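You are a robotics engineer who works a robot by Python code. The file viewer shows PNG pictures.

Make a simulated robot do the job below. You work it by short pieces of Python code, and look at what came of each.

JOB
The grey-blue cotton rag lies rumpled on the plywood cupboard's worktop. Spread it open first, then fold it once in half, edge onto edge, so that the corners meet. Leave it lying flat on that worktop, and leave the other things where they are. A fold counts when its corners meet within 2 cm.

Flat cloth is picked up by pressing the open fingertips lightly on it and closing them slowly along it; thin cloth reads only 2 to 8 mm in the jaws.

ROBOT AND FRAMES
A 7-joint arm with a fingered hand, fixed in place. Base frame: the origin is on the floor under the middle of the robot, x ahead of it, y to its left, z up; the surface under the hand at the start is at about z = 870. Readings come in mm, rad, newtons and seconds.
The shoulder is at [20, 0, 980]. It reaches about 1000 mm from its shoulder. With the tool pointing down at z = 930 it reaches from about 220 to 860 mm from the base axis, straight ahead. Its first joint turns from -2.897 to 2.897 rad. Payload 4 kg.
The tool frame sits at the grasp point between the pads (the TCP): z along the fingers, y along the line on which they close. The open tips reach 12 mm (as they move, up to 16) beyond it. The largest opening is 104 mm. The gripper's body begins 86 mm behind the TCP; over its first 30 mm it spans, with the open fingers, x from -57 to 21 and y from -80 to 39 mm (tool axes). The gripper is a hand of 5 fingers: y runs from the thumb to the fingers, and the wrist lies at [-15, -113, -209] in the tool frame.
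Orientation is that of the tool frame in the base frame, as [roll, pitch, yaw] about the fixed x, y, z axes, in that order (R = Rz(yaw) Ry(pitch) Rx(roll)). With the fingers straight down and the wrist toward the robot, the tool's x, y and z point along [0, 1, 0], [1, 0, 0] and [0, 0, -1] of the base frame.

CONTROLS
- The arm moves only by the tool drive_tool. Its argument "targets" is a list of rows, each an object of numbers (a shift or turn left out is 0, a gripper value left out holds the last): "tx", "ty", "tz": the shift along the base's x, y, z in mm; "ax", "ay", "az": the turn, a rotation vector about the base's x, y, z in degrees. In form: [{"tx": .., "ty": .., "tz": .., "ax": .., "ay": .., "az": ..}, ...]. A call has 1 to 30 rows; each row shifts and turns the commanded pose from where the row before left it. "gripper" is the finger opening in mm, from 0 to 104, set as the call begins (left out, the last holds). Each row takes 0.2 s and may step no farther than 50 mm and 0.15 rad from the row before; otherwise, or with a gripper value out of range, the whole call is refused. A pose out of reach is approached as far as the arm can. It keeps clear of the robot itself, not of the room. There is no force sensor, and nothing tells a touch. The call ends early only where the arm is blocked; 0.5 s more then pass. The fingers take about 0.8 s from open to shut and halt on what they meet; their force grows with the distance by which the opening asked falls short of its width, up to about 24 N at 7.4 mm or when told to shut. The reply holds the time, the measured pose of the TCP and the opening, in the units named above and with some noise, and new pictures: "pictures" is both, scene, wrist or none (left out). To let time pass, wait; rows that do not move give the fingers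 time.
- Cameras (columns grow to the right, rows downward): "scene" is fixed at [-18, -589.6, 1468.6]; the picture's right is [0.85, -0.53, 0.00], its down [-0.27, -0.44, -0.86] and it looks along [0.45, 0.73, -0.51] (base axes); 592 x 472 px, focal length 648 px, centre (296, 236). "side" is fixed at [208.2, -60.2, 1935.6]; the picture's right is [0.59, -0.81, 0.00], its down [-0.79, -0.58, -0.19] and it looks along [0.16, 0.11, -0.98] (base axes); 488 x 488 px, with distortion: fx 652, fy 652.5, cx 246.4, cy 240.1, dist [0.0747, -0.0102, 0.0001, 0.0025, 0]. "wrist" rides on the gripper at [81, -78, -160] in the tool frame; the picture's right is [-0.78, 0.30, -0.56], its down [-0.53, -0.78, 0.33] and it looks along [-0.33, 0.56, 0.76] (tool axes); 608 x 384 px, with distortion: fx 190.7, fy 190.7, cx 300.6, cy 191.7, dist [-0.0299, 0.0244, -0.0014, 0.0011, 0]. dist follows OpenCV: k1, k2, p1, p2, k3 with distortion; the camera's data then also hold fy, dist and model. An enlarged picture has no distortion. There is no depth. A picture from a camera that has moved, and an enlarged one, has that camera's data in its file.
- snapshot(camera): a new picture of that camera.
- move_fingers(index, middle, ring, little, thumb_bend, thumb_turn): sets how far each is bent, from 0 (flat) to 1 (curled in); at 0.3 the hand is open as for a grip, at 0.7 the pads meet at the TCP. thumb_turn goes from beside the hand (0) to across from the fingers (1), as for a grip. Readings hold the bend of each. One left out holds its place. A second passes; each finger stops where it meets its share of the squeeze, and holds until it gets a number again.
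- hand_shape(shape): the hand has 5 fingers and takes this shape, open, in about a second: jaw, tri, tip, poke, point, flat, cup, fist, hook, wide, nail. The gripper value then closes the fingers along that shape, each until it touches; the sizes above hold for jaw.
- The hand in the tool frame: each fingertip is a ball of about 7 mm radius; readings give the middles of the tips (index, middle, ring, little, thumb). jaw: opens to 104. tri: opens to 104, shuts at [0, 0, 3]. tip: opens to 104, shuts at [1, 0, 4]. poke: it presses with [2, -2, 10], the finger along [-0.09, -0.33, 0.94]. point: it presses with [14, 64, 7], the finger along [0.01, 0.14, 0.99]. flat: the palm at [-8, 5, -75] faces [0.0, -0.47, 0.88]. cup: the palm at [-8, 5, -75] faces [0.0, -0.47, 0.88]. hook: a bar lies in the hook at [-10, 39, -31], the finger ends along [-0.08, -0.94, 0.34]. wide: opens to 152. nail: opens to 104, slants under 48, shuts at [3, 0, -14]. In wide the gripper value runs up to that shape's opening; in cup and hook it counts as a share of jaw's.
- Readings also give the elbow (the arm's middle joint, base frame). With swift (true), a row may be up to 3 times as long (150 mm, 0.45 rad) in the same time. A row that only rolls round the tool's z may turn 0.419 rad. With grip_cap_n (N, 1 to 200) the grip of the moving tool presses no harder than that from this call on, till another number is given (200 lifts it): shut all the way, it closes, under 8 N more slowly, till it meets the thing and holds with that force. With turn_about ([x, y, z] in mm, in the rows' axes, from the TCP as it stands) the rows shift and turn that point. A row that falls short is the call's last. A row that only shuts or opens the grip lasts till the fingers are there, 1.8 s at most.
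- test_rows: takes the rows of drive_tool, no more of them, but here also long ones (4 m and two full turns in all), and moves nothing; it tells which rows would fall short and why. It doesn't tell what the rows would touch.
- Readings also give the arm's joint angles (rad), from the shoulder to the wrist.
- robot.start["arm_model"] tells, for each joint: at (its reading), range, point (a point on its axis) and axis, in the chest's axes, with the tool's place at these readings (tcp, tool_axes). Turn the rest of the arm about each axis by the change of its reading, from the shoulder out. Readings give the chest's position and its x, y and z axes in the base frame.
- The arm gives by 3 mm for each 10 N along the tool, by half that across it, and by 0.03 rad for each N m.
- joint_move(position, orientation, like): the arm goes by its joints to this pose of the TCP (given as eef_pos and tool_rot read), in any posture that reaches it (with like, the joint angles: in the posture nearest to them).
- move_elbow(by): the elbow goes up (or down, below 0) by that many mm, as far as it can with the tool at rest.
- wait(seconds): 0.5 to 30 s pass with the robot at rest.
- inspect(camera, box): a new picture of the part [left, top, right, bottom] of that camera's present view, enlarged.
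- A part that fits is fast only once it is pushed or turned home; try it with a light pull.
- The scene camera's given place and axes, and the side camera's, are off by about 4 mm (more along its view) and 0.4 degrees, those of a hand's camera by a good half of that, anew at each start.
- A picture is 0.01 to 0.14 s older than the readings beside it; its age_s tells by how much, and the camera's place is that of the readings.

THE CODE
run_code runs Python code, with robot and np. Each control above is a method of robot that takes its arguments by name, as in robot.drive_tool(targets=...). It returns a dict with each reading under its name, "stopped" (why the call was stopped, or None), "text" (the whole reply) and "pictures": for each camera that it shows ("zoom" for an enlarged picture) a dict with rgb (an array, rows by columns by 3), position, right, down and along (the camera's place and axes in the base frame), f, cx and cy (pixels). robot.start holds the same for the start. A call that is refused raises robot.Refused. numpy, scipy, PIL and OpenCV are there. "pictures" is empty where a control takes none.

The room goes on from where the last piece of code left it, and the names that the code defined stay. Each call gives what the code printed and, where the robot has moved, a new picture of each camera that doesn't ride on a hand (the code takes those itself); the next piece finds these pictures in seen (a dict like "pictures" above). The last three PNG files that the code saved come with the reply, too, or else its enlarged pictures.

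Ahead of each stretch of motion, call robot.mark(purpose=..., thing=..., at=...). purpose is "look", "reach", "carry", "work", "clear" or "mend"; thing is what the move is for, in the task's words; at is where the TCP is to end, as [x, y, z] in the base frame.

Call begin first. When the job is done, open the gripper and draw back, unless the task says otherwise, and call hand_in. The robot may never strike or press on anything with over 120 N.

Request:
begin()

```text
The code runs in /workdir/runs/start0.
t: 0.0
eef_pos: [302.6, 311.8, 1051.5]
tool_rot: [3.141, 0.001, 1.57]
gripper_width: 103.4
shape: jaw
bend: [0.3, 0.3, 0.3, 0.3, 0.3, 0.97]
fingertips: [[6.5, 57.4, 2.6], [-11.6, 58.5, 4.4], [-28.4, 58.8, -0.3], [-42.4, 57.0, -19.9], [0.1, -60.0, 2.4]]
joint angles: [0.674, -0.637, 1.216, 1.902, 0.281, 0.927, 0.534]
elbow: [-157.3, 140.1, 1283.7]
chest position: [0.6, 0.3, 979.8]
chest axes: [[1.0, 0.0, 0.0], [0.0, 1.0, 0.0], [0.0, 0.0, 1.0]]
at 0 s; pictures: scene, side
```

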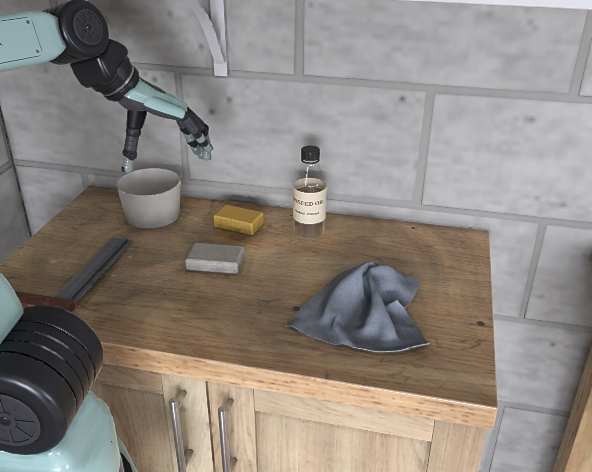

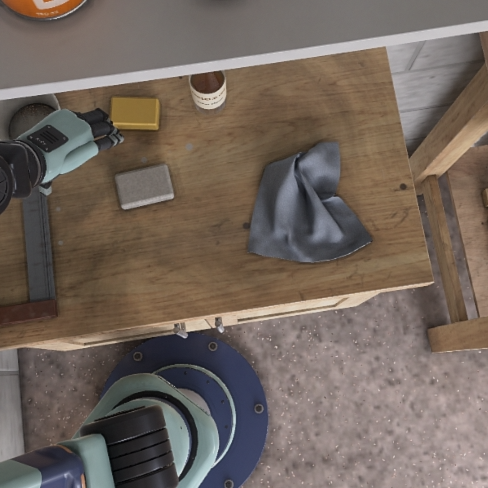

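```python
import numpy as np, cv2
from PIL import Image
print(robot.start.keys())
print(robot.start['text'])
print(robot.start['arm_model'])
for k,v in robot.start['pictures'].items():
    print(k,{a:b for a,b in v.items() if a!='rgb'})
r=robot.inspect(camera='side',box=[230,125,390,285]); zs=r['pictures']['zoom']
print({a:b for a,b in zs.items() if a!='rgb'}, zs['rgb'].shape)
r=robot.inspect(camera='scene',box=[275,240,445,370]); zc=r['pictures']['zoom']
print({a:b for a,b in zc.items() if a!='rgb'}, zc['rgb'].shape)
```

```text
dict_keys(['stopped', 'text', 't', 'eef_pos', 'tool_rot', 'gripper_width', 'shape', 'bend', 'fingertips', 'joint angles', 'elbow', 'chest position', 'chest axes', 'pictures', 'arm_model'])
t: 0.0
eef_pos: [302.6, 311.8, 1051.5]
tool_rot: [3.141, 0.001, 1.57]
gripper_width: 103.4
shape: jaw
bend: [0.3, 0.3, 0.3, 0.3, 0.3, 0.97]
fingertips: [[6.5, 57.4, 2.6], [-11.6, 58.5, 4.4], [-28.4, 58.8, -0.3], [-42.4, 57.0, -19.9], [0.1, -60.0, 2.4]]
joint angles: [0.674, -0.637, 1.216, 1.902, 0.281, 0.927, 0.534]
elbow: [-157.3, 140.1, 1283.7]
chest position: [0.6, 0.3, 979.8]
chest axes: [[1.0, 0.0, 0.0], [0.0, 1.0, 0.0], [0.0, 0.0, 1.0]]
{'at': [0.67405, -0.63722, 1.21597, 1.90171, 0.28082, 0.9266, 0.53477], 'range': [[-2.86234, 2.86234], [-1.46608, 2.05949], [-2.56563, 2.56563], [0.03491, 2.6529], [-2.86234, 2.86234], [-2.00713, 2.00713], [-3.00197, 3.00197]], 'point': [[20.0, 0.0, -190.0], [20.0, 0.0, 0.0], [-33.0, 42.3, 91.6], [-156.6, 141.1, 305.4], [-45.9, 190.7, 297.4], [189.5, 296.0, 280.5], [231.6, 296.0, 224.6]], 'axis': [[0.0, 0.0, -1.0], [0.6241, 0.7813, 0.0], [-0.4649, 0.3713, 0.8038], [-0.3721, 0.7418, -0.5579], [0.9108, 0.4075, -0.0656], [-0.407, 0.8604, -0.3067], [0.6018, 0.0, -0.7987]], 'slides': [False, False, False, False, False, False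, False], 'tcp': [302.9, 310.9, 71.3], 'tool_axes': [[0.0, 1.0, -0.0001], [1.0, 0.0, 0.0], [0.0, -0.0001, -1.0]]}
scene {'position': array([ -18. , -589.6, 1468.6]), 'right': array([ 0.8506, -0.5258,  0.    ]), 'down': array([-0.2692, -0.4355, -0.859 ]), 'along': array([ 0.4516,  0.7307, -0.512 ]), 'f': 648.4, 'cx': 296.0, 'cy': 236.0, 'age_s': 0.021}
wrist {'position': array([ 225.4,  390.9, 1210.9]), 'right': array([ 0.2963, -0.7763,  0.5565]), 'down': array([-0.7765, -0.5351, -0.3329]), 'along': array([ 0.5561, -0.3335, -0.7612]), 'f': 190.7, 'cx': 300.6, 'cy': 191.7, 'fy': 190.7, 'dist': array([-0.0299,  0.0244, -0.0014,  0.0011,  0.    ]), 'model': 'radial', 'age_s': 0.026}
side {'position': array([ 208.2,  -60.2, 1935.6]), 'right': array([ 0.5884, -0.8086,  0.    ]), 'down': array([-0.7932, -0.5773, -0.1938]), 'along': array([ 0.1567,  0.114 , -0.981 ]), 'f': 652.0, 'cx': 246.4, 'cy': 240.1, 'fy': 652.5, 'dist': array([ 0.0747, -0.0102,  0.0001,  0.0025,  0.    ]), 'model': 'radial', 'age_s': 0.038}
{'position': array([ 208.2,  -60.2, 1935.6]), 'right': array([ 0.5884, -0.8086,  0.    ]), 'down': array([-0.7932, -0.5773, -0.1938]), 'along': array([ 0.1567,  0.114 , -0.981 ]), 'f': 1993.5, 'cx': 50.6, 'cy': 350.9, 'age_s': 0.038} (488, 488, 3)
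{'position': array([ -18. , -589.6, 1468.6]), 'right': array([ 0.8506, -0.5258,  0.    ]), 'down': array([-0.2692, -0.4355, -0.859 ]), 'along': array([ 0.4516,  0.7307, -0.512 ]), 'f': 2258.0, 'cx': 73.1, 'cy': -4.3, 'age_s': 0.021} (472, 592, 3)
at 0 s; pictures: 002_zoom.png, 003_zoom.png
```

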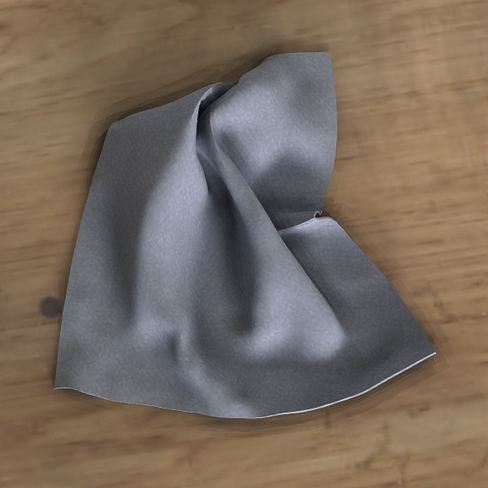

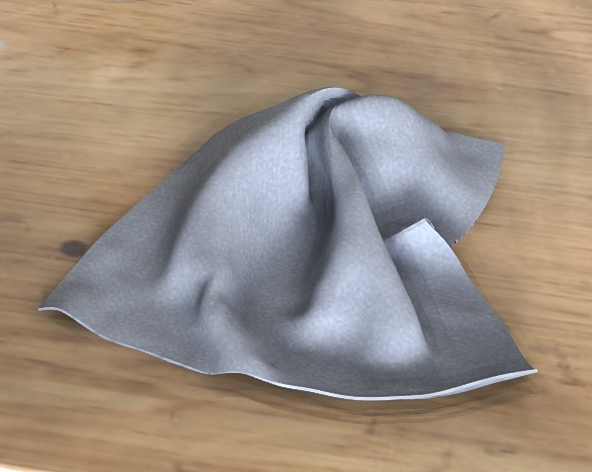

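```python
def ray(c,u,v):
    if 'dist' in c and c.get('dist') is not None:
        K=np.array([[c['f'],0,c['cx']],[0,c.get('fy',c['f']),c['cy']],[0,0,1]])
        x,y=cv2.undistortPoints(np.array([[[u,v]]],float),K,np.array(c['dist']))[0,0]
    else:
        x=(u-c['cx'])/c['f']; y=(v-c['cy'])/c['f']
    d=c['along']+x*c['right']+y*c['down']
    return np.array(c['position'],float), d/np.linalg.norm(d)
def onz(c,u,v,z=870):
    p,d=ray(c,u,v); return p+d*(z-p[2])/d[2]
def tri(*obs):
    A=np.zeros((3,3));b=np.zeros(3);R=[]
    for c,u,v in obs:
        p,d=ray(c,u,v);M=np.eye(3)-np.outer(d,d);A+=M;b+=M@p;R.append((p,M))
    X=np.linalg.solve(A,b)
    return X.round(1),[round(float(np.linalg.norm(M@(X-p))),1) for p,M in R]
def proj(c,P):
    P=np.asarray(P,float); d=P-c['position']
    x=d@c['right']/(d@c['along']); y=d@c['down']/(d@c['along'])
    if 'dist' in c and c.get('dist') is not None:
        k1,k2,p1,p2,k3=c['dist']; r2=x*x+y*y; k=1+k1*r2+k2*r2*r2+k3*r2**3
        x,y=x*k+2*p1*x*y+p2*(r2+2*x*x), y*k+p1*(r2+2*y*y)+2*p2*x*y
    return np.stack([c['cx']+c['f']*x, c['cy']+c.get('fy',c['f'])*y],-1)
S0=robot.start['pictures']['side'];C0=robot.start['pictures']['scene']
print('A',tri((zs,54,387),(zc,39,309)))
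print('B',tri((zs,436,353),(zc,537,371)))
print('C',tri((zs,330,53),(zc,504,145)))
print('mid',tri((zs,319,213),(zc,428,220)))
print('top',tri((zs,215,85),(zc,330,89)))
print('knot',tri((zs,50,306),(zc,73,247)))
print('knot2',tri((S0,403,186),(C0,480,323)))
print('corner front right',tri((S0,433,282),(C0,497,407)))
print('corner back right',onz(C0,489,231),onz(S0,386,47))
for n,(u,v) in dict(fl=(0,346),fr=(433,282),soap1=(174,197),soap2=(167,164),soap3=(122,210),sponge=(159,129),bottle=(209,98)).items(): print(n,onz(S0,u,v).round())
def ortho(c,x0,x1,y0,y1,z=870,s=2.0,grid=50):
    # picture up = +x, picture left = +y
    H=int((x1-x0)*s);W=int((y1-y0)*s)
    X=x1-(np.arange(H)+.5)/s;Y=y1-(np.arange(W)+.5)/s
    P=np.stack(np.broadcast_arrays(X[:,None],Y[None,:],z),-1).astype(float)
    uv=proj(c,P).astype(np.float32)
    im=cv2.remap(c['rgb'],uv[...,0],uv[...,1],cv2.INTER_CUBIC).copy()
    if grid:
        for x in range(int(np.ceil(x0/grid)*grid),int(x1),grid):
            r=int((x1-x)*s); 
            for y in range(int(np.ceil(y0/grid)*grid),int(y1),grid):
                cc=int((y1-y)*s); cv2.drawMarker(im,(cc,r),(255,0,0),cv2.MARKER_CROSS,7,1)
            cv2.putText(im,str(x),(2,r+4),0,0.4,(255,255,0),1)
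        for y in range(int(np.ceil(y0/grid)*grid),int(y1),grid):
            cv2.putText(im,str(y),(int((y1-y)*s)-14,12),0,0.4,(255,255,0),1)
    return im
Image.fromarray(ortho(S0,50,800,-400,500,s=1.1)).save('o.png')
r=robot.inspect(camera='side',box=[270,135,350,215]); z1=r['pictures']['zoom']
r=robot.inspect(camera='scene',box=[340,250,430,320]); z2=r['pictures']['zoom']
Image.fromarray(z1['rgb']).save('z1.png');Image.fromarray(z2['rgb']).save('z2.png')
```

```text
A (array([362.1,  50.6, 872.5]), [1.0, 1.0])
B (array([ 494.4, -105.5,  892.4]), [0.6, 0.6])
C (array([605.3,  37.4, 875.4]), [1.4, 1.4])
mid (array([518.9, -10.8, 896.4]), [1.8, 1.8])
top (array([537.3,  76.3, 908.9]), [5.8, 5.8])
knot (array([396.7,  78.9, 872.8]), [1.4, 1.4])
knot2 (array([606. , -94. , 873.8]), [1.1, 1.1])
corner front right (array([ 501.2, -223.7,  872.4]), [0.8, 0.8])
corner back right [819.25289001  94.4885703  870.        ] [800.19702701  68.93883478 870.        ]
fl [  7. 281. 870.]
fr [ 501. -224.  870.]
soap1 [366. 206. 870.]
soap2 [406. 251. 870.]
soap3 [297. 263. 870.]
sponge [447. 300. 870.]
bottle [543. 264. 870.]
at 0 s; pictures: o.png, z1.png, z2.png
```

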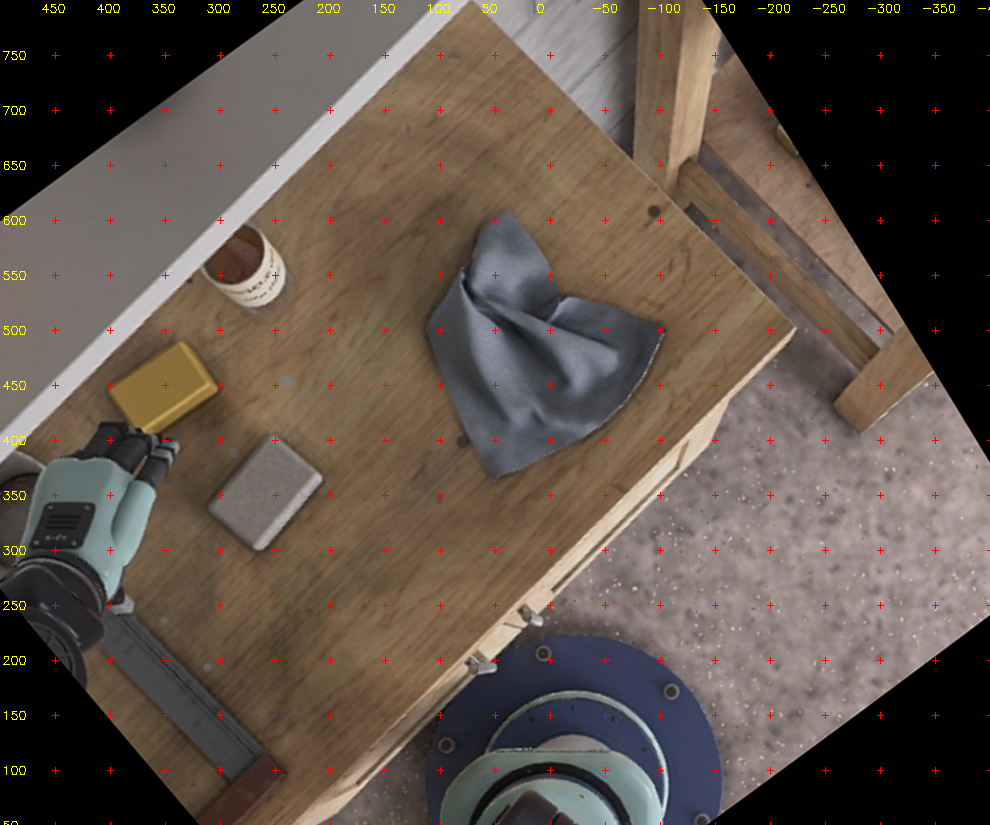

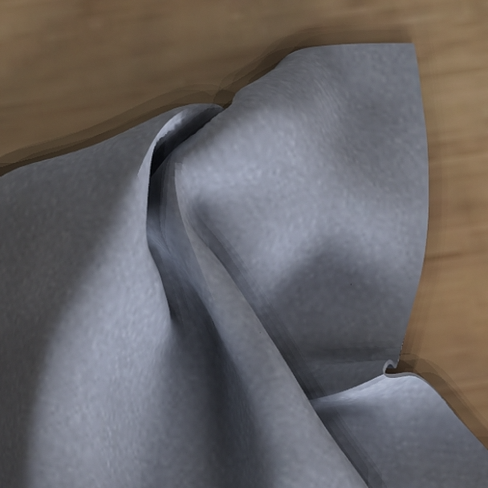

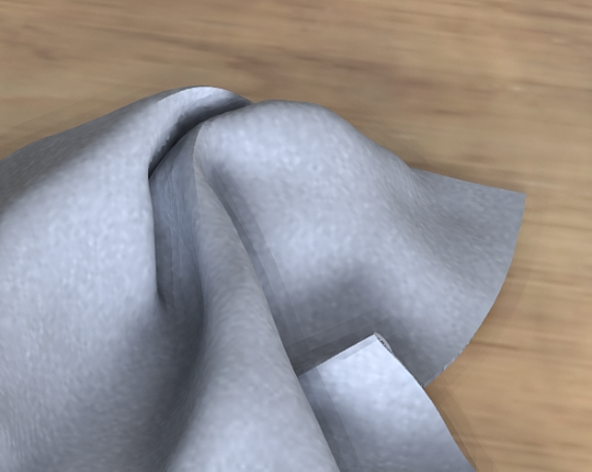

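```python
r=robot.snapshot(camera='wrist'); W0=r['pictures']['wrist']
Image.fromarray(W0['rgb']).resize((1216,768),Image.BICUBIC).save('w.png')
print(proj(W0,[500,108,875]),proj(W0,[480,20,875]))
r=robot.inspect(camera='side',box=[245,140,315,210]); z1=r['pictures']['zoom']
Image.fromarray(z1['rgb']).save('z1.png')
u,v=proj(W0,[490,40,875])
r=robot.inspect(camera='wrist',box=[int(u-65),int(v-55),int(u+65),int(v+55)]); z2=r['pictures']['zoom']
Image.fromarray(z2['rgb']).save('z2.png')
```

```text
[343.80903742 210.61100727] [364.95807857 232.70469973]
at 0 s; pictures: w.png, z1.png, z2.png
```

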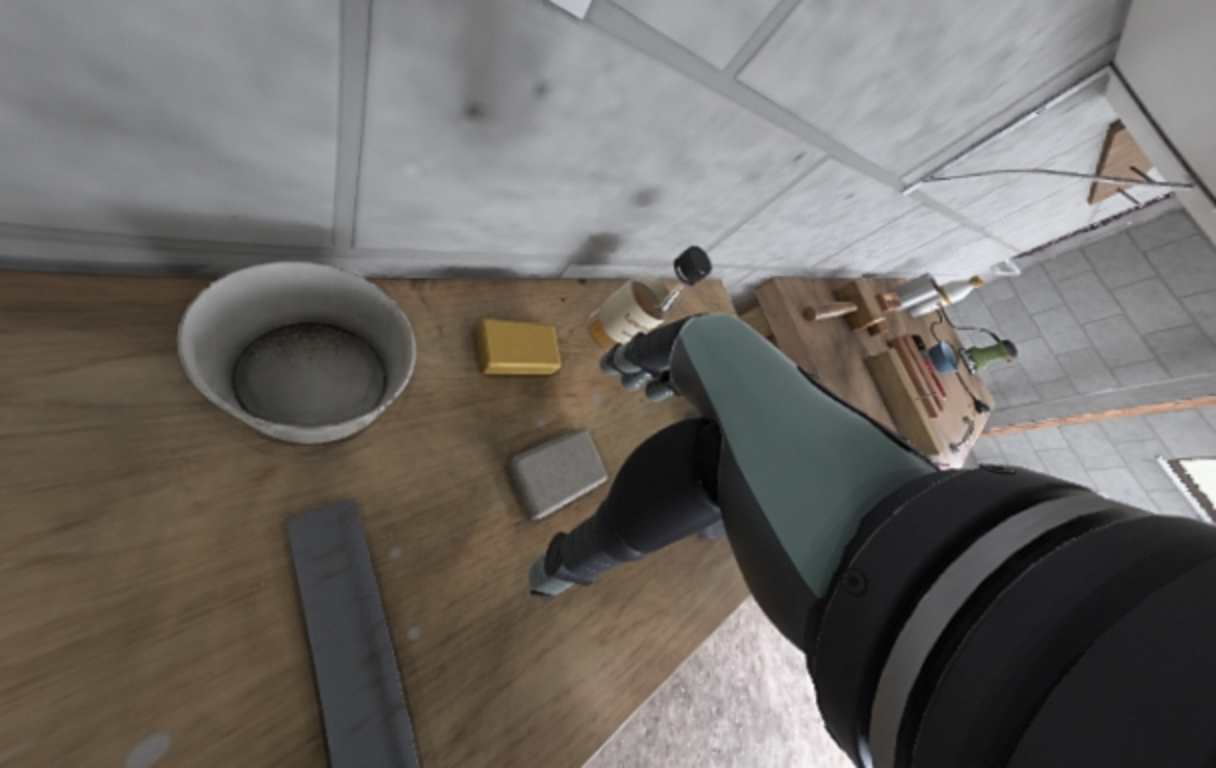

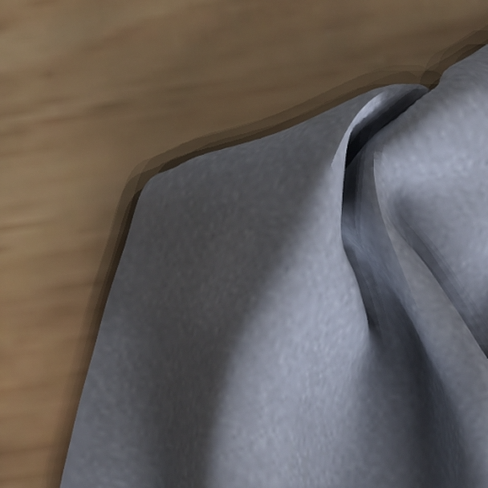

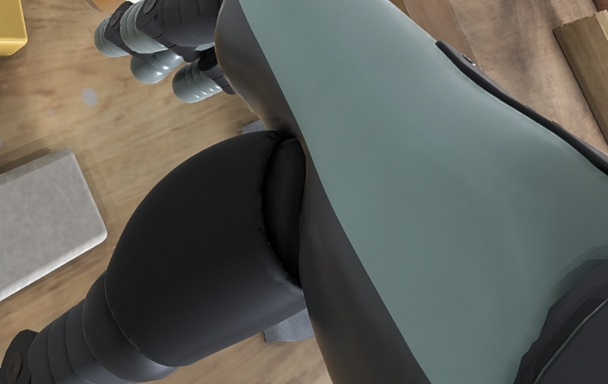

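```python
O=np.array([501,-224.]);U=np.array([7-501,281+224.]);U=-U/np.linalg.norm(U);V=np.array([-U[1],U[0]])
print(U,V)
def uv(P): d=np.asarray(P)[:2]-O; return np.array([d@U,d@V]).round()
def xy(u,v): return O+u*U+v*V
# shelf front lower edge in side camera
p,d1=ray(S0,0,99);_,d2=ray(S0,487,31);n=np.cross(d1,d2)
for (a,b) in [(590,9),(500,6),(420,2)]:
    q,d=ray(C0,a,b);t=((p-q)@n)/(d@n);X=q+t*d;print(X.round(),uv(X))
for P in [onz(C0,489,231),onz(C0,92,185),onz(C0,310,236),onz(C0,238,235),onz(C0,238,273),onz(C0,150,227)]: print(P.round(),uv(P))
r=robot.inspect(camera='scene',box=[400,0,592,120])
r=robot.inspect(camera='scene',box=[90,0,290,190])
r=robot.inspect(camera='side',box=[240,215,300,275]); zA=r['pictures']['zoom']
```

```text
[ 0.69927843 -0.71484941] [0.71484941 0.69927843]
[ 678. -108. 1311.] [ 41. 207.]
[ 608.  -36. 1309.] [-59. 208.]
[ 543.   31. 1309.] [-153.  208.]
[819.  94. 870.] [ -5. 450.]
[258. 664. 870.] [-804.  447.]
[531. 251. 870.] [-319.  354.]
[423. 323. 870.] [-446.  326.]
[366. 214. 870.] [-407.  210.]
[298. 434. 870.] [-612.  315.]
at 0 s; pictures: 009_zoom.png, 010_zoom.png, 011_zoom.png
```

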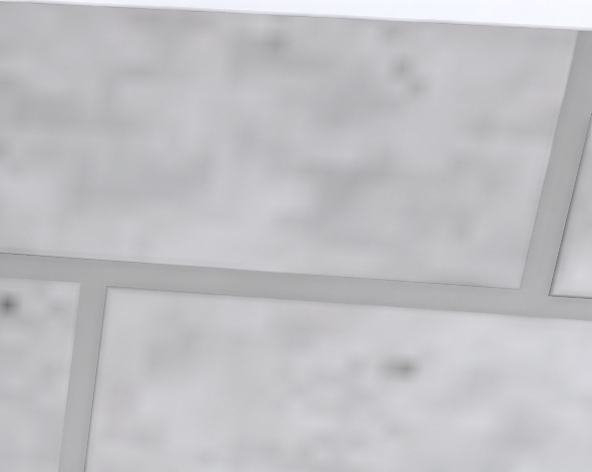

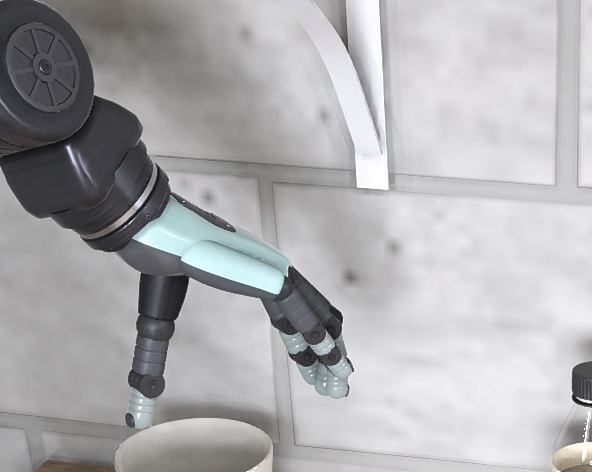

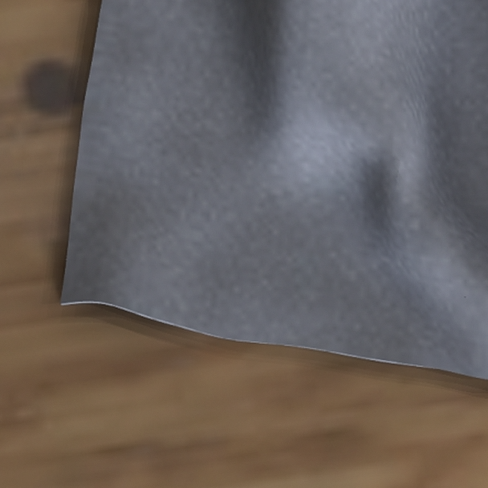

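```python
from scipy.spatial.transform import Rotation as Rot, Slerp
R0=np.array([[0,1,0],[1,0,0],[0,0,-1.]]).T
def RR(yaw=0,pitch=0,roll=0):
    # yaw: heading of thumb->fingers line; pitch>0: fingers point forward along it; roll about it
    return Rot.from_euler('z',yaw,degrees=True).as_matrix()@Rot.from_euler('y',-pitch,degrees=True).as_matrix()@Rot.from_euler('x',roll,degrees=True).as_matrix()@R0
cmdP=np.array([302.9,311.2,1051.3]);cmdR=R0.copy()
def mkrows(wps,step=40,astep=7.5,P=None,R=None):
    P=cmdP.copy() if P is None else P;R=cmdR.copy() if R is None else R;rows=[]
    for w in wps:
        p=np.array(w[0],float);Rn=R if w[1] is None else w[1];st=w[2] if len(w)>2 else step
        rv=Rot.from_matrix(Rn@R.T).as_rotvec(degrees=True)
        n=max(1,int(np.ceil(max(np.linalg.norm(p-P)/st,np.linalg.norm(rv)/astep)-1e-6)))
        d=(p-P)/n;a=rv/n
        rows+=[dict(tx=float(d[0]),ty=float(d[1]),tz=float(d[2]),ax=float(a[0]),ay=float(a[1]),az=float(a[2])) for _ in range(n)]
        P=p;R=Rn
    return rows,P,R
def tips(r):
    R=Rot.from_euler('xyz',r['tool_rot']).as_matrix()
    return np.array(r['eef_pos'])+np.array(r['fingertips'])@R.T
def show(r):
    print('t',r['t'],'pos',r['eef_pos'],'cmd',cmdP.round(1),'w',r['gripper_width'],'stopped',r['stopped'])
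    print(' tips',tips(r).round(1).tolist()); print(' q',r['joint angles'],'elbow',r['elbow'],'bend',r['bend'])
def go(wps,gripper=None,step=40,astep=7.5,quiet=False,**kw):
    global cmdP,cmdR,last
    rows,P,R=mkrows(wps,step,astep)
    if gripper is not None: rows[0]['gripper']=gripper
    for i in range(0,len(rows),30):
        last=robot.drive_tool(targets=rows[i:i+30],**kw)
        if last['stopped']: print('STOPPED',last['text']);break
    cmdP,cmdR=P,R
    if not quiet: show(last)
    return last
A=onz(zA,62,303,875);e1=onz(zA,102,0,875)-A;e2=onz(zA,480,378,875)-A
e1/=np.linalg.norm(e1);e2/=np.linalg.norm(e2);b=(e1+e2)/np.linalg.norm(e1+e2)
print(A,b,np.degrees(np.arctan2(b[1],b[0])))
G=A+b*33
rows,_,_=mkrows([([G[0]-10,G[1]+60,990],RR(-12)),([G[0],G[1],925],RR(-15)),([G[0],G[1],887],None),([440,20,1050],RR(-5,25)),([500,10,1200],RR(0,60)),([640,10,1190],RR(0,60)),([480,20,980],RR(0,25)),([370,30,890],RR(0,0))],step=400,astep=90)
print(robot.test_rows(targets=rows)['text'])
```

```text
[362.28460589  49.43412844 875.        ] [ 0.95195721 -0.30623107  0.        ] -17.83224331288495
every row is in reach
fingertips at the last pose, as now bent (base frame): [[428.0, 36.0, 887.0], [429.0, 19.0, 886.0], [429.0, 2.0, 890.0], [427.0, -13.0, 909.0], [311.0, 30.0, 888.0]]
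at 0 s; pictures: scene, side
```

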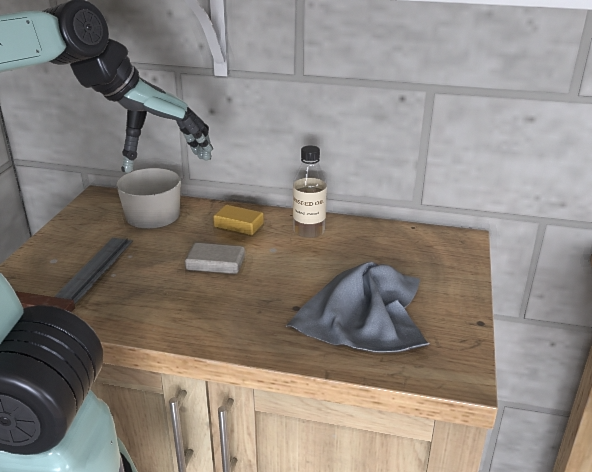

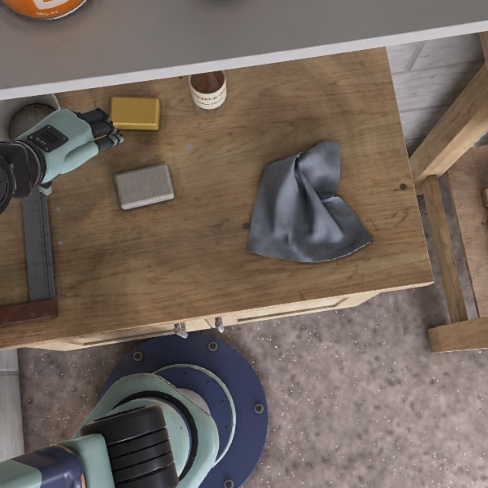

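```python
G=A+b*33+np.array([1,3,0])
robot.mark(purpose='reach',thing='rag',at=[float(G[0]),float(G[1]),886])
r=go([([G[0]-15,G[1]+50,965],RR(-15)),([G[0],G[1],918],RR(-17),30)],gripper=44,pictures='both')
print(r['fingertips'])
def zoom(cam,P,half,name=None,pts=None):
    c={'side':S0,'scene':C0}.get(cam) or robot.snapshot(camera='wrist')['pictures']['wrist']
    u,v=proj(c,P);H,W=c['rgb'].shape[:2];hw=half*W/H
    l=int(np.clip(u-hw,0,W-2*hw));t=int(np.clip(v-half,0,H-2*half))
    z=robot.inspect(camera=cam,box=[l,t,int(l+2*hw),int(t+2*half)])['pictures']['zoom']
    im=z['rgb'].copy()
    if pts is not None:
        for q in pts:
            a=proj(z,q);cv2.circle(im,(int(round(a[0])),int(round(a[1]))),3,(255,0,0),-1)
    if name: Image.fromarray(im).save(name)
    return z
T=tips(r)
z1=zoom('side',[G[0],G[1],900],50,'z1.png',list(T)+[A])
z2=zoom('scene',[G[0],G[1],900],45,'z2.png',list(T)+[A])
z3=zoom('wrist',[G[0],G[1],890],55,'z3.png',list(T)+[A])
```

```text
Traceback (most recent call last):
  File "code6", line 4, in <module>
    r=go([([G[0]-15,G[1]+50,965],RR(-15)),([G[0],G[1],918],RR(-17),30)],gripper=44,pictures='both')
  File "code5", line 29, in go
    last=robot.drive_tool(targets=rows[i:i+30],**kw)
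Refused: a row must be an object with the names that the interface gives
at 0 s; pictures: none, as the robot has not moved
```

```python
def go(wps,gripper=None,step=40,astep=7.5,quiet=False,**kw):
    global cmdP,cmdR,last
    rows,P,R=mkrows(wps,step,astep)
    if gripper is not None: kw['gripper']=gripper
    for i in range(0,len(rows),30):
        last=robot.drive_tool(targets=rows[i:i+30],**kw); kw.pop('gripper',None)
        if last['stopped']: print('STOPPED',last['text']);break
    cmdP,cmdR=P,R
    if not quiet: show(last)
    return last
def zoom(cam,P,half,name=None,pts=None):
    c={'side':S0,'scene':C0}.get(cam) or robot.snapshot(camera='wrist')['pictures']['wrist']
    u,v=proj(c,P);H,W=c['rgb'].shape[:2];hw=half*W/H
    l=int(np.clip(u-hw,0,W-2*hw));t=int(np.clip(v-half,0,H-2*half))
    z=robot.inspect(camera=cam,box=[l,t,int(l+2*hw),int(t+2*half)])['pictures']['zoom']
    im=z['rgb'].copy()
    if pts is not None:
        for q in pts:
            a=proj(z,q);cv2.circle(im,(int(round(a[0])),int(round(a[1]))),3,(255,0,0),-1)
    if name: Image.fromarray(im).save(name)
    return z
robot.mark(purpose='reach',thing='rag',at=[float(G[0]),float(G[1]),886])
r=go([([G[0]-15,G[1]+50,965],RR(-15)),([G[0],G[1],918],RR(-17),30)],gripper=44)
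print(r['fingertips'])
T=tips(r)
z1=zoom('side',[G[0],G[1],900],50,'z1.png',list(T)+[A])
z2=zoom('scene',[G[0],G[1],900],45,'z2.png',list(T)+[A])
z3=zoom('wrist',[G[0],G[1],890],55,'z3.png',list(T)+[A])
```

```text
t 2.6 pos [395.6, 41.1, 916.7] cmd [394.7  42.3 918. ] w 43.9 stopped None
 tips [[424.9, 38.9, 913.1], [420.6, 21.8, 912.8], [417.2, 6.5, 916.7], [413.5, -8.1, 929.1], [367.4, 49.2, 913.2]]
 q [1.148, -0.307, 1.227, 2.309, 0.073, 0.342, 0.386] elbow [-25.3, 107.7, 1342.0] bend [0.53, 0.53, 0.53, 0.53, 0.53, 1.0]
[[6.4, 28.7, 3.6], [-11.2, 29.5, 3.9], [-26.9, 30.7, 0.0], [-41.9, 31.4, -12.5], [-0.4, -29.3, 3.5]]
at 3 s; pictures: scene, side, z1.png, z2.png, z3.png
```

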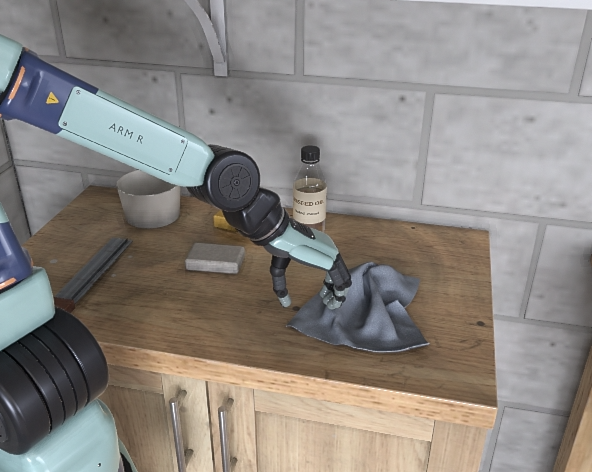

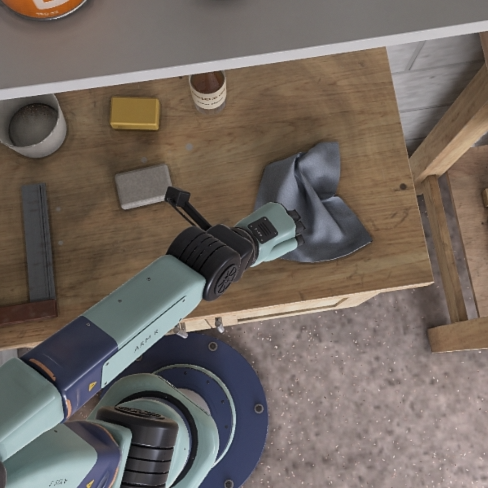

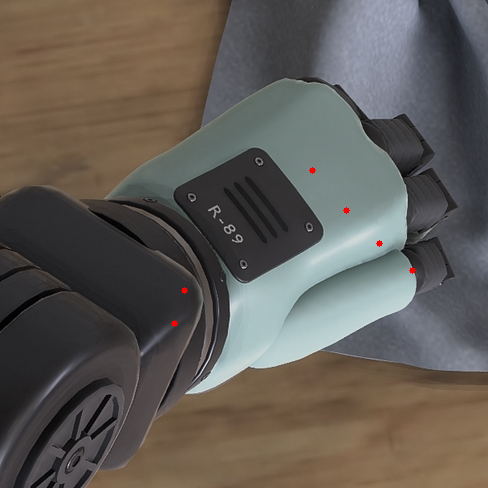

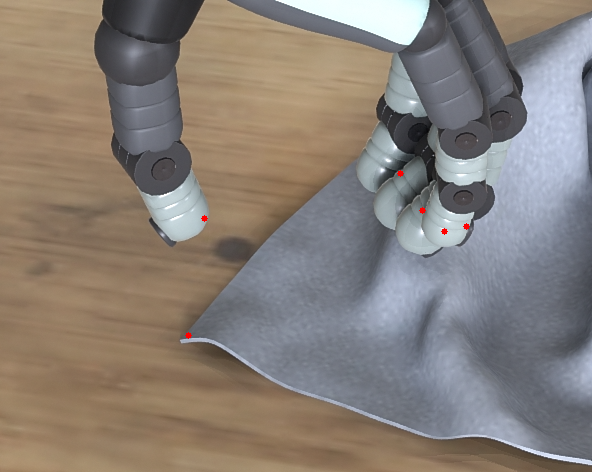

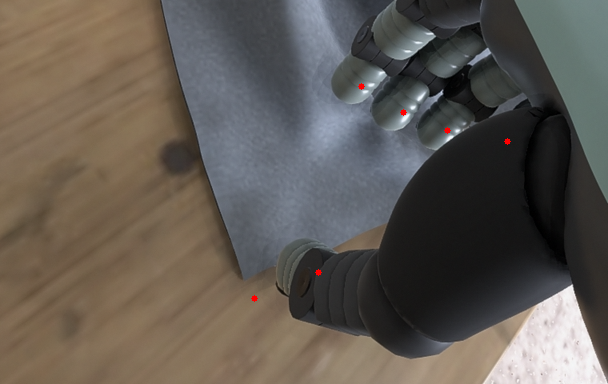

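```python
print(z2['f'],z3['f'])
print('wrist',onz(z3,243,279,872),onz(z3,243+7,279+5,872))
print('knot',onz(z3,178,158,870),onz(z3,185,163,870),onz(z2,232+21,249-2,870))
print(tri((z3,250,284),(z2,181+21,341-2)),tri((z3,185,163),(z2,232+21,249-2)))
print(tri((z3,243,279),(z2,181+21,341-2)),tri((z3,178,158),(z2,232+21,249-2)))
```

```text
3400.5 657.8
wrist [367.77256112  52.51184744 872.        ] [366.549256    49.90319366 872.        ]
knot [401.92427555  79.5040679  870.        ] [400.80011122  76.95106279 870.        ] [402.38694235  79.63650953 870.        ]
(array([366.7,  49.6, 871.5]), [0.1, 0.1]) (array([400.6,  77.4, 871.9]), [0.3, 0.3])
(array([368. ,  51.5, 869.8]), [0.0, 0.0]) (array([402.1,  79.5, 870.1]), [0.2, 0.2])
at 3 s; pictures: none, as the robot has not moved
```

```python
robot.mark(purpose='reach',thing='rag',at=[402,40,881])
r=go([([402,40,895],None,25),([402,40,881.5],None,7)])
print(r['fingertips'],r['tool_rot'])
T=tips(r)
z2=zoom('scene',[402,40,890],45,'z2.png')
z3=zoom('wrist',[402,40,880],55,'z3.png')
```

```text
t 3.7 pos [402.8, 39.8, 882.4] cmd [402.   40.  881.5] w 44.2 stopped None
 tips [[432.1, 37.5, 878.8], [427.7, 20.4, 878.5], [424.3, 5.1, 882.4], [420.5, -9.5, 894.8], [374.7, 48.0, 878.9]]
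 q [1.478, -0.286, 1.569, 2.337, 0.038, 0.215, 0.44] elbow [11.0, 108.6, 1344.3] bend [0.53, 0.53, 0.53, 0.53, 0.53, 1.0]
[[6.4, 28.7, 3.6], [-11.2, 29.5, 3.9], [-26.9, 30.7, 0.0], [-41.9, 31.4, -12.5], [-0.4, -29.3, 3.5]] [-3.141, -0.001, 1.273]
at 4 s; pictures: scene, side, z2.png, z3.png
```

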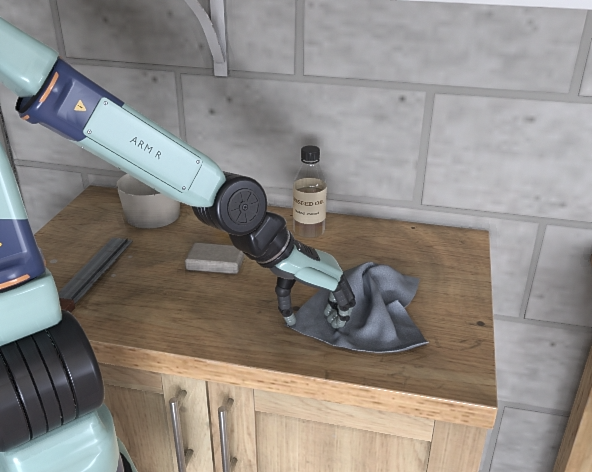

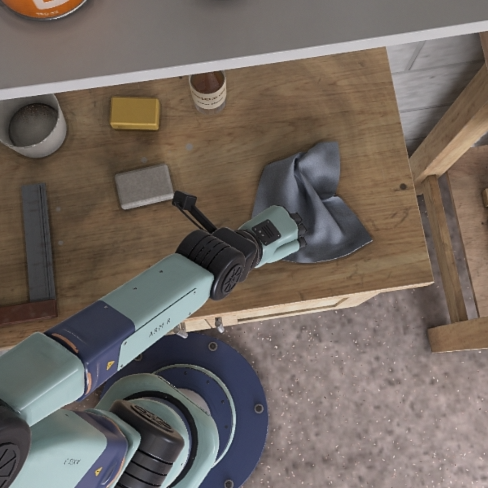

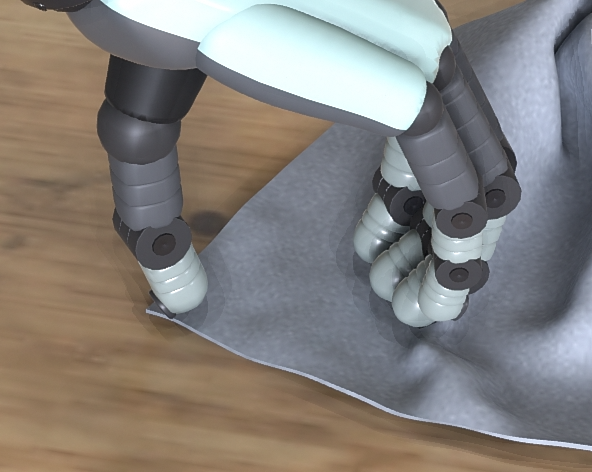

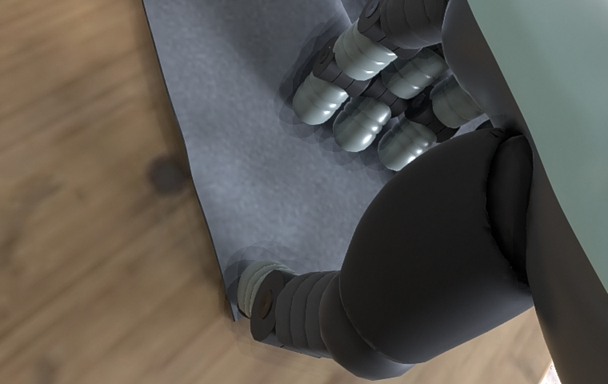

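```python
robot.mark(purpose='reach',thing='rag',at=[402,40,881])
for g in (33,22,11,0):
    r=go([(cmdP,None)],gripper=g,quiet=True); print(r['t'],r['eef_pos'],r['gripper_width'],r['fingertips'])
z2=zoom('scene',[402,40,890],45,'z2.png')
z3=zoom('wrist',[402,40,880],55,'z3.png')
```

```text
4.6 [401.5, 38.5, 881.8] 26.8 [[6.3, 14.3, 1.9], [-10.9, 18.4, 2.3], [-26.3, 20.3, 0.4], [-41.7, 21.9, -12.3], [1.0, -5.1, -2.1]]
5.5 [401.7, 38.6, 882.1] 18.8 [[6.6, 13.8, 3.2], [-11.4, 15.4, 2.9], [-27.0, 10.7, 0.0], [-43.4, 13.6, -11.8], [1.3, -13.2, 2.6]]
6.6 [401.7, 38.5, 882.1] 8.4 [[5.9, 10.3, 2.6], [-11.4, 9.2, 2.8], [-27.2, 7.2, 1.0], [-43.1, 8.8, -12.2], [0.5, -3.4, 1.0]]
7.7 [401.7, 38.6, 882.3] 3.7 [[4.6, 10.1, 4.9], [-10.2, 5.1, 2.7], [-26.7, 3.3, 0.3], [-42.6, 6.2, -12.3], [-0.9, -2.5, 0.1]]
at 8 s; pictures: scene, side, z2.png, z3.png
```

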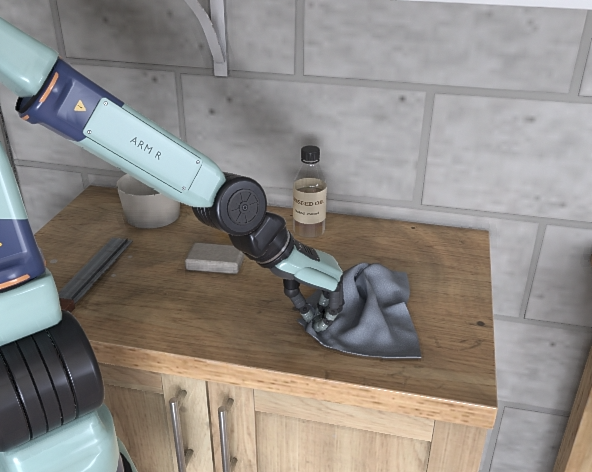

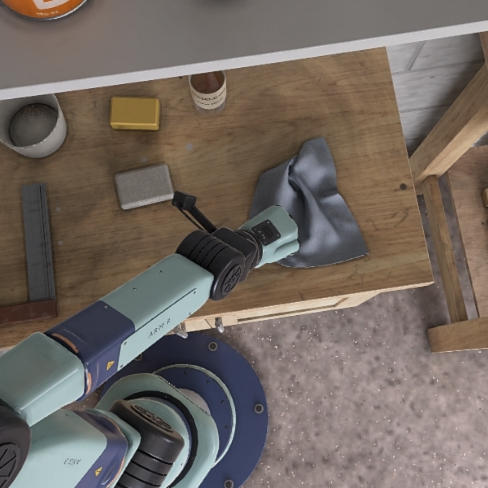

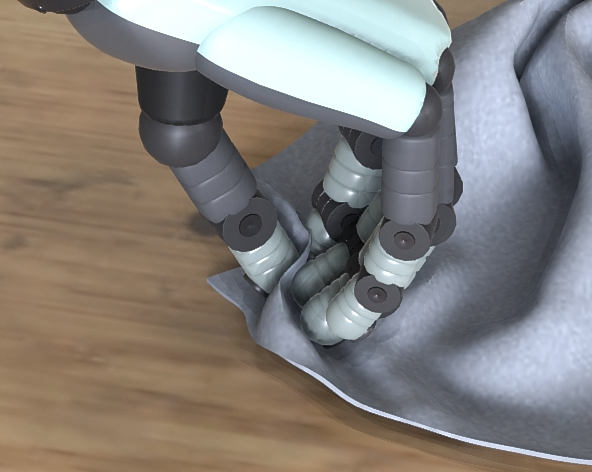

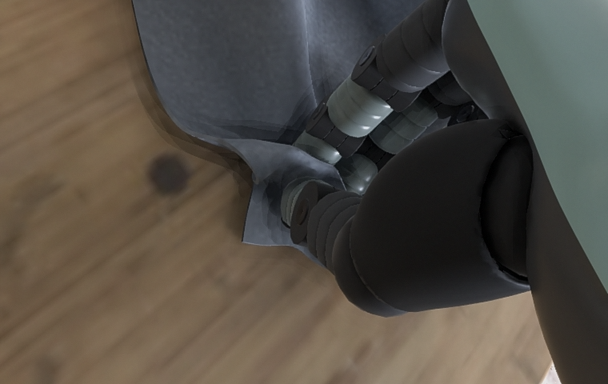

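```python
robot.mark(purpose='work',thing='rag',at=[465,20,1195])
r=go([([406,39,915],None,20),([425,33,1020],RR(-12,18),35),([450,25,1130],RR(-6,42),35)])
z2=zoom('scene',[460,20,1000],130,'z2.png')
z1=zoom('side',[460,20,950],110,'z1.png')
r=robot.snapshot(camera='wrist');Image.fromarray(r['pictures']['wrist']['rgb']).resize((1216,768),Image.BICUBIC).save('w.png')
```

```text
t 11.5 pos [449.6, 24.6, 1128.7] cmd [ 450.   25. 1130.] w 0.6 stopped None
 tips [[459.7, 25.6, 1132.6], [457.1, 13.6, 1130.7], [447.8, -2.7, 1129.0], [439.8, -16.6, 1140.5], [447.2, 22.3, 1125.3]]
 q [0.48, -0.48, 0.452, 2.304, -0.105, -0.105, 0.309] elbow [-134.8, 82.3, 1318.9] bend [0.67, 0.7, 0.71, 0.71, 0.7, 1.0]
at 13 s; pictures: scene, side, z2.png, z1.png, w.png
```

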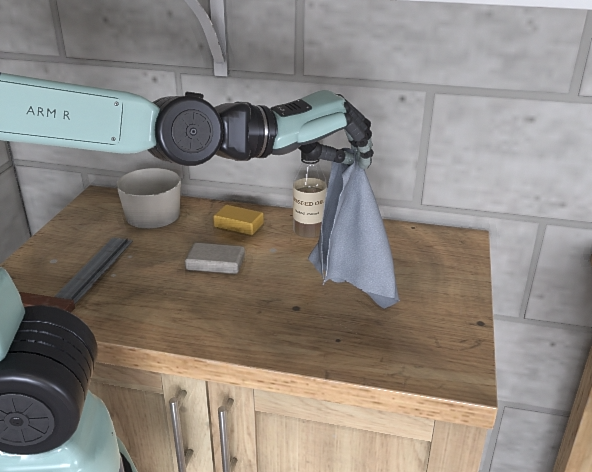

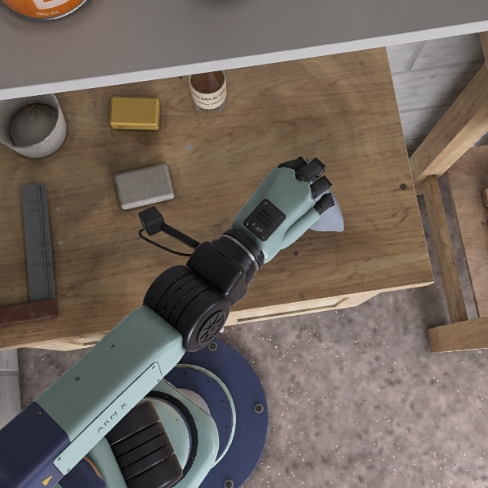

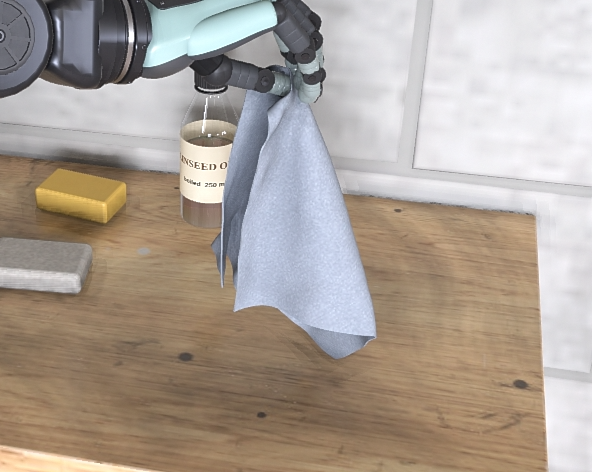

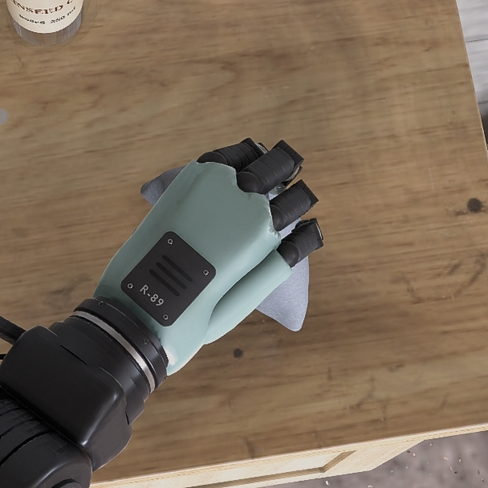

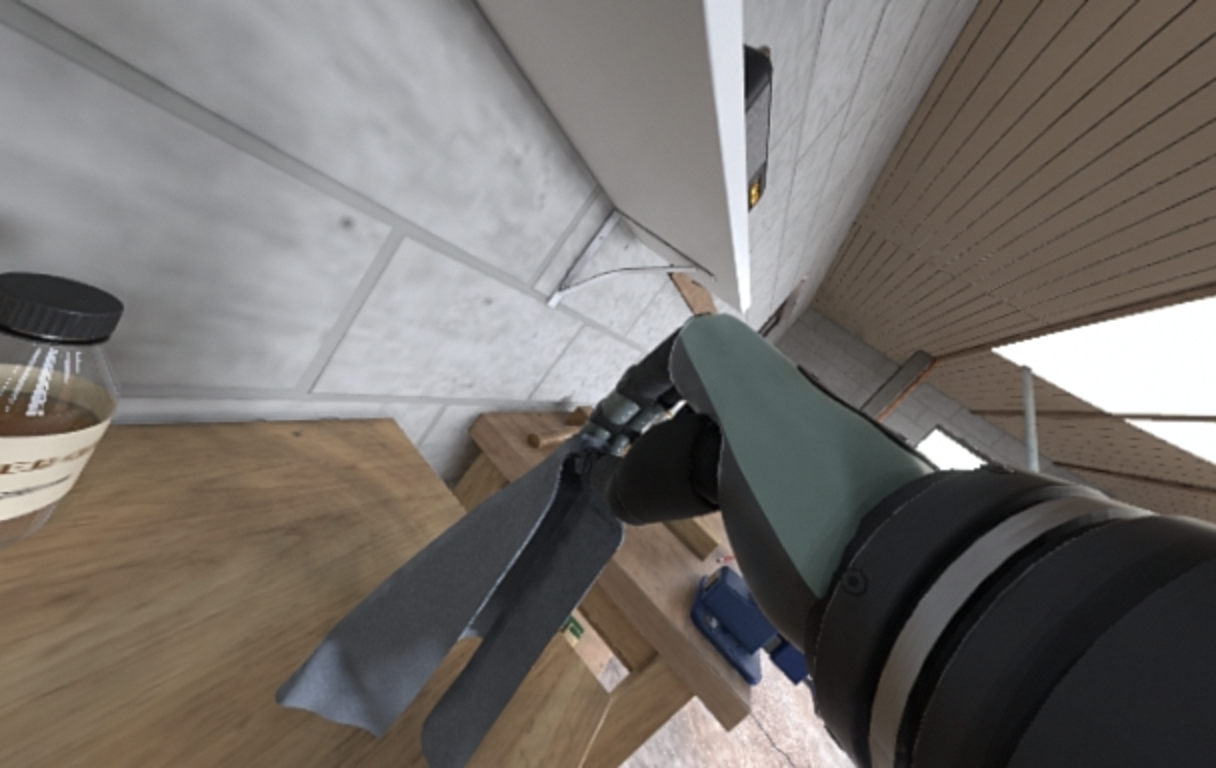

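```python
Wc=r['pictures']['wrist']
za=robot.inspect(camera='scene',box=[275,215,425,325])['pictures']['zoom']
zb=robot.inspect(camera='scene',box=[290,130,400,220])['pictures']['zoom']
zw=robot.inspect(camera='wrist',box=[100,195,400,384])['pictures']['zoom']
im=(255*(zw['rgb']/255.)**0.6).astype(np.uint8);Image.fromarray(im).resize((1216,768),Image.BICUBIC).save('w.png')
Image.fromarray(za['rgb']).save('za.png');Image.fromarray(zb['rgb']).save('zb.png')
```

```text
at 17 s; pictures: w.png, za.png, zb.png
```

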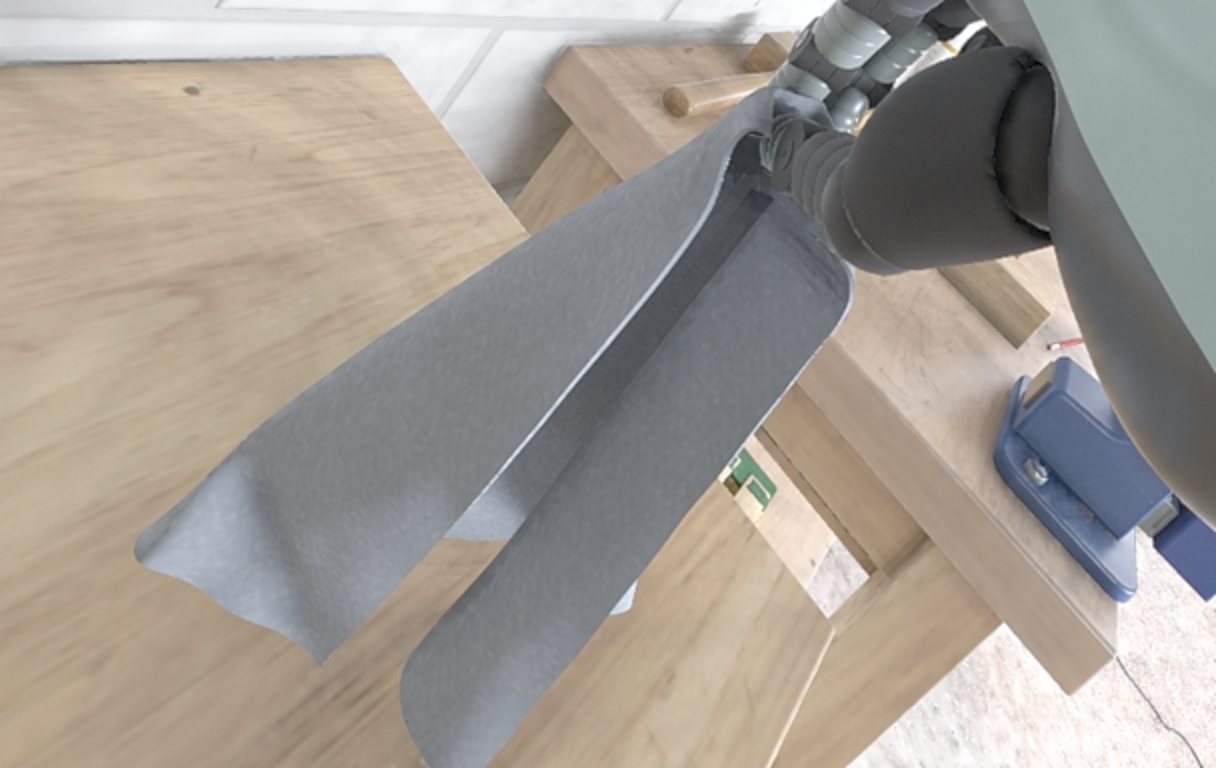

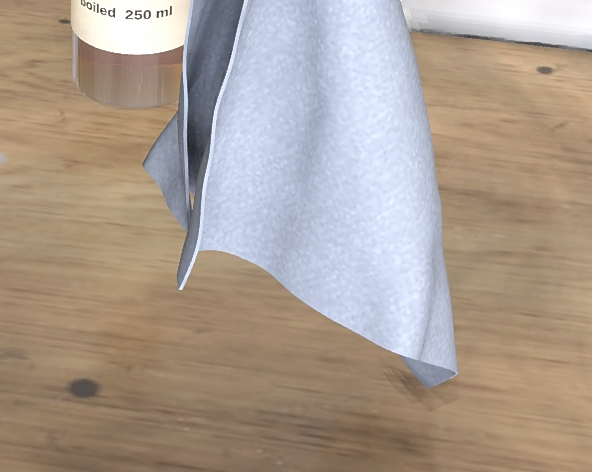

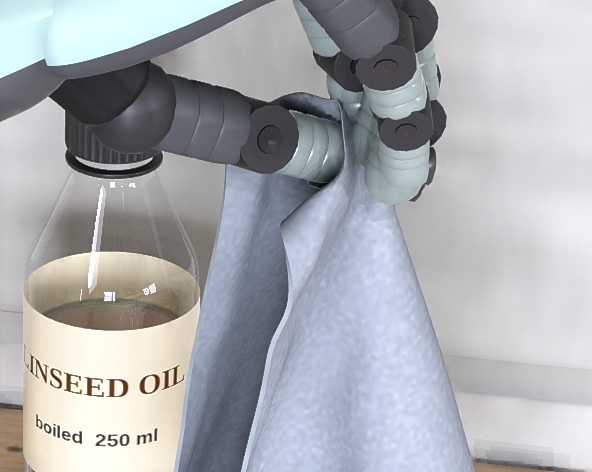

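```python
def fix(c,d):
    c=dict(c);c['position']=np.array(c['position'],float)+np.array(d);return c
DSC=C0['right']*5.7-C0['down']*0.5; DSI=np.array([5,0,0.])
def Z(cam,box):
    z=robot.inspect(camera=cam,box=box)['pictures']['zoom']
    return fix(z,{'scene':DSC,'side':DSI,'wrist':np.zeros(3)}[cam])
za=Z('scene',[270,140,490,325]);zs_=Z('side',[240,140,380,280]);zw=Z('wrist',[100,195,400,384])
Image.fromarray((255*(zw['rgb']/255.)**0.6).astype(np.uint8)).save('w.png')
Image.fromarray(za['rgb']).save('za.png');Image.fromarray(zs_['rgb']).save('zb.png')
```

```text
at 19 s; pictures: w.png, za.png, zb.png
```

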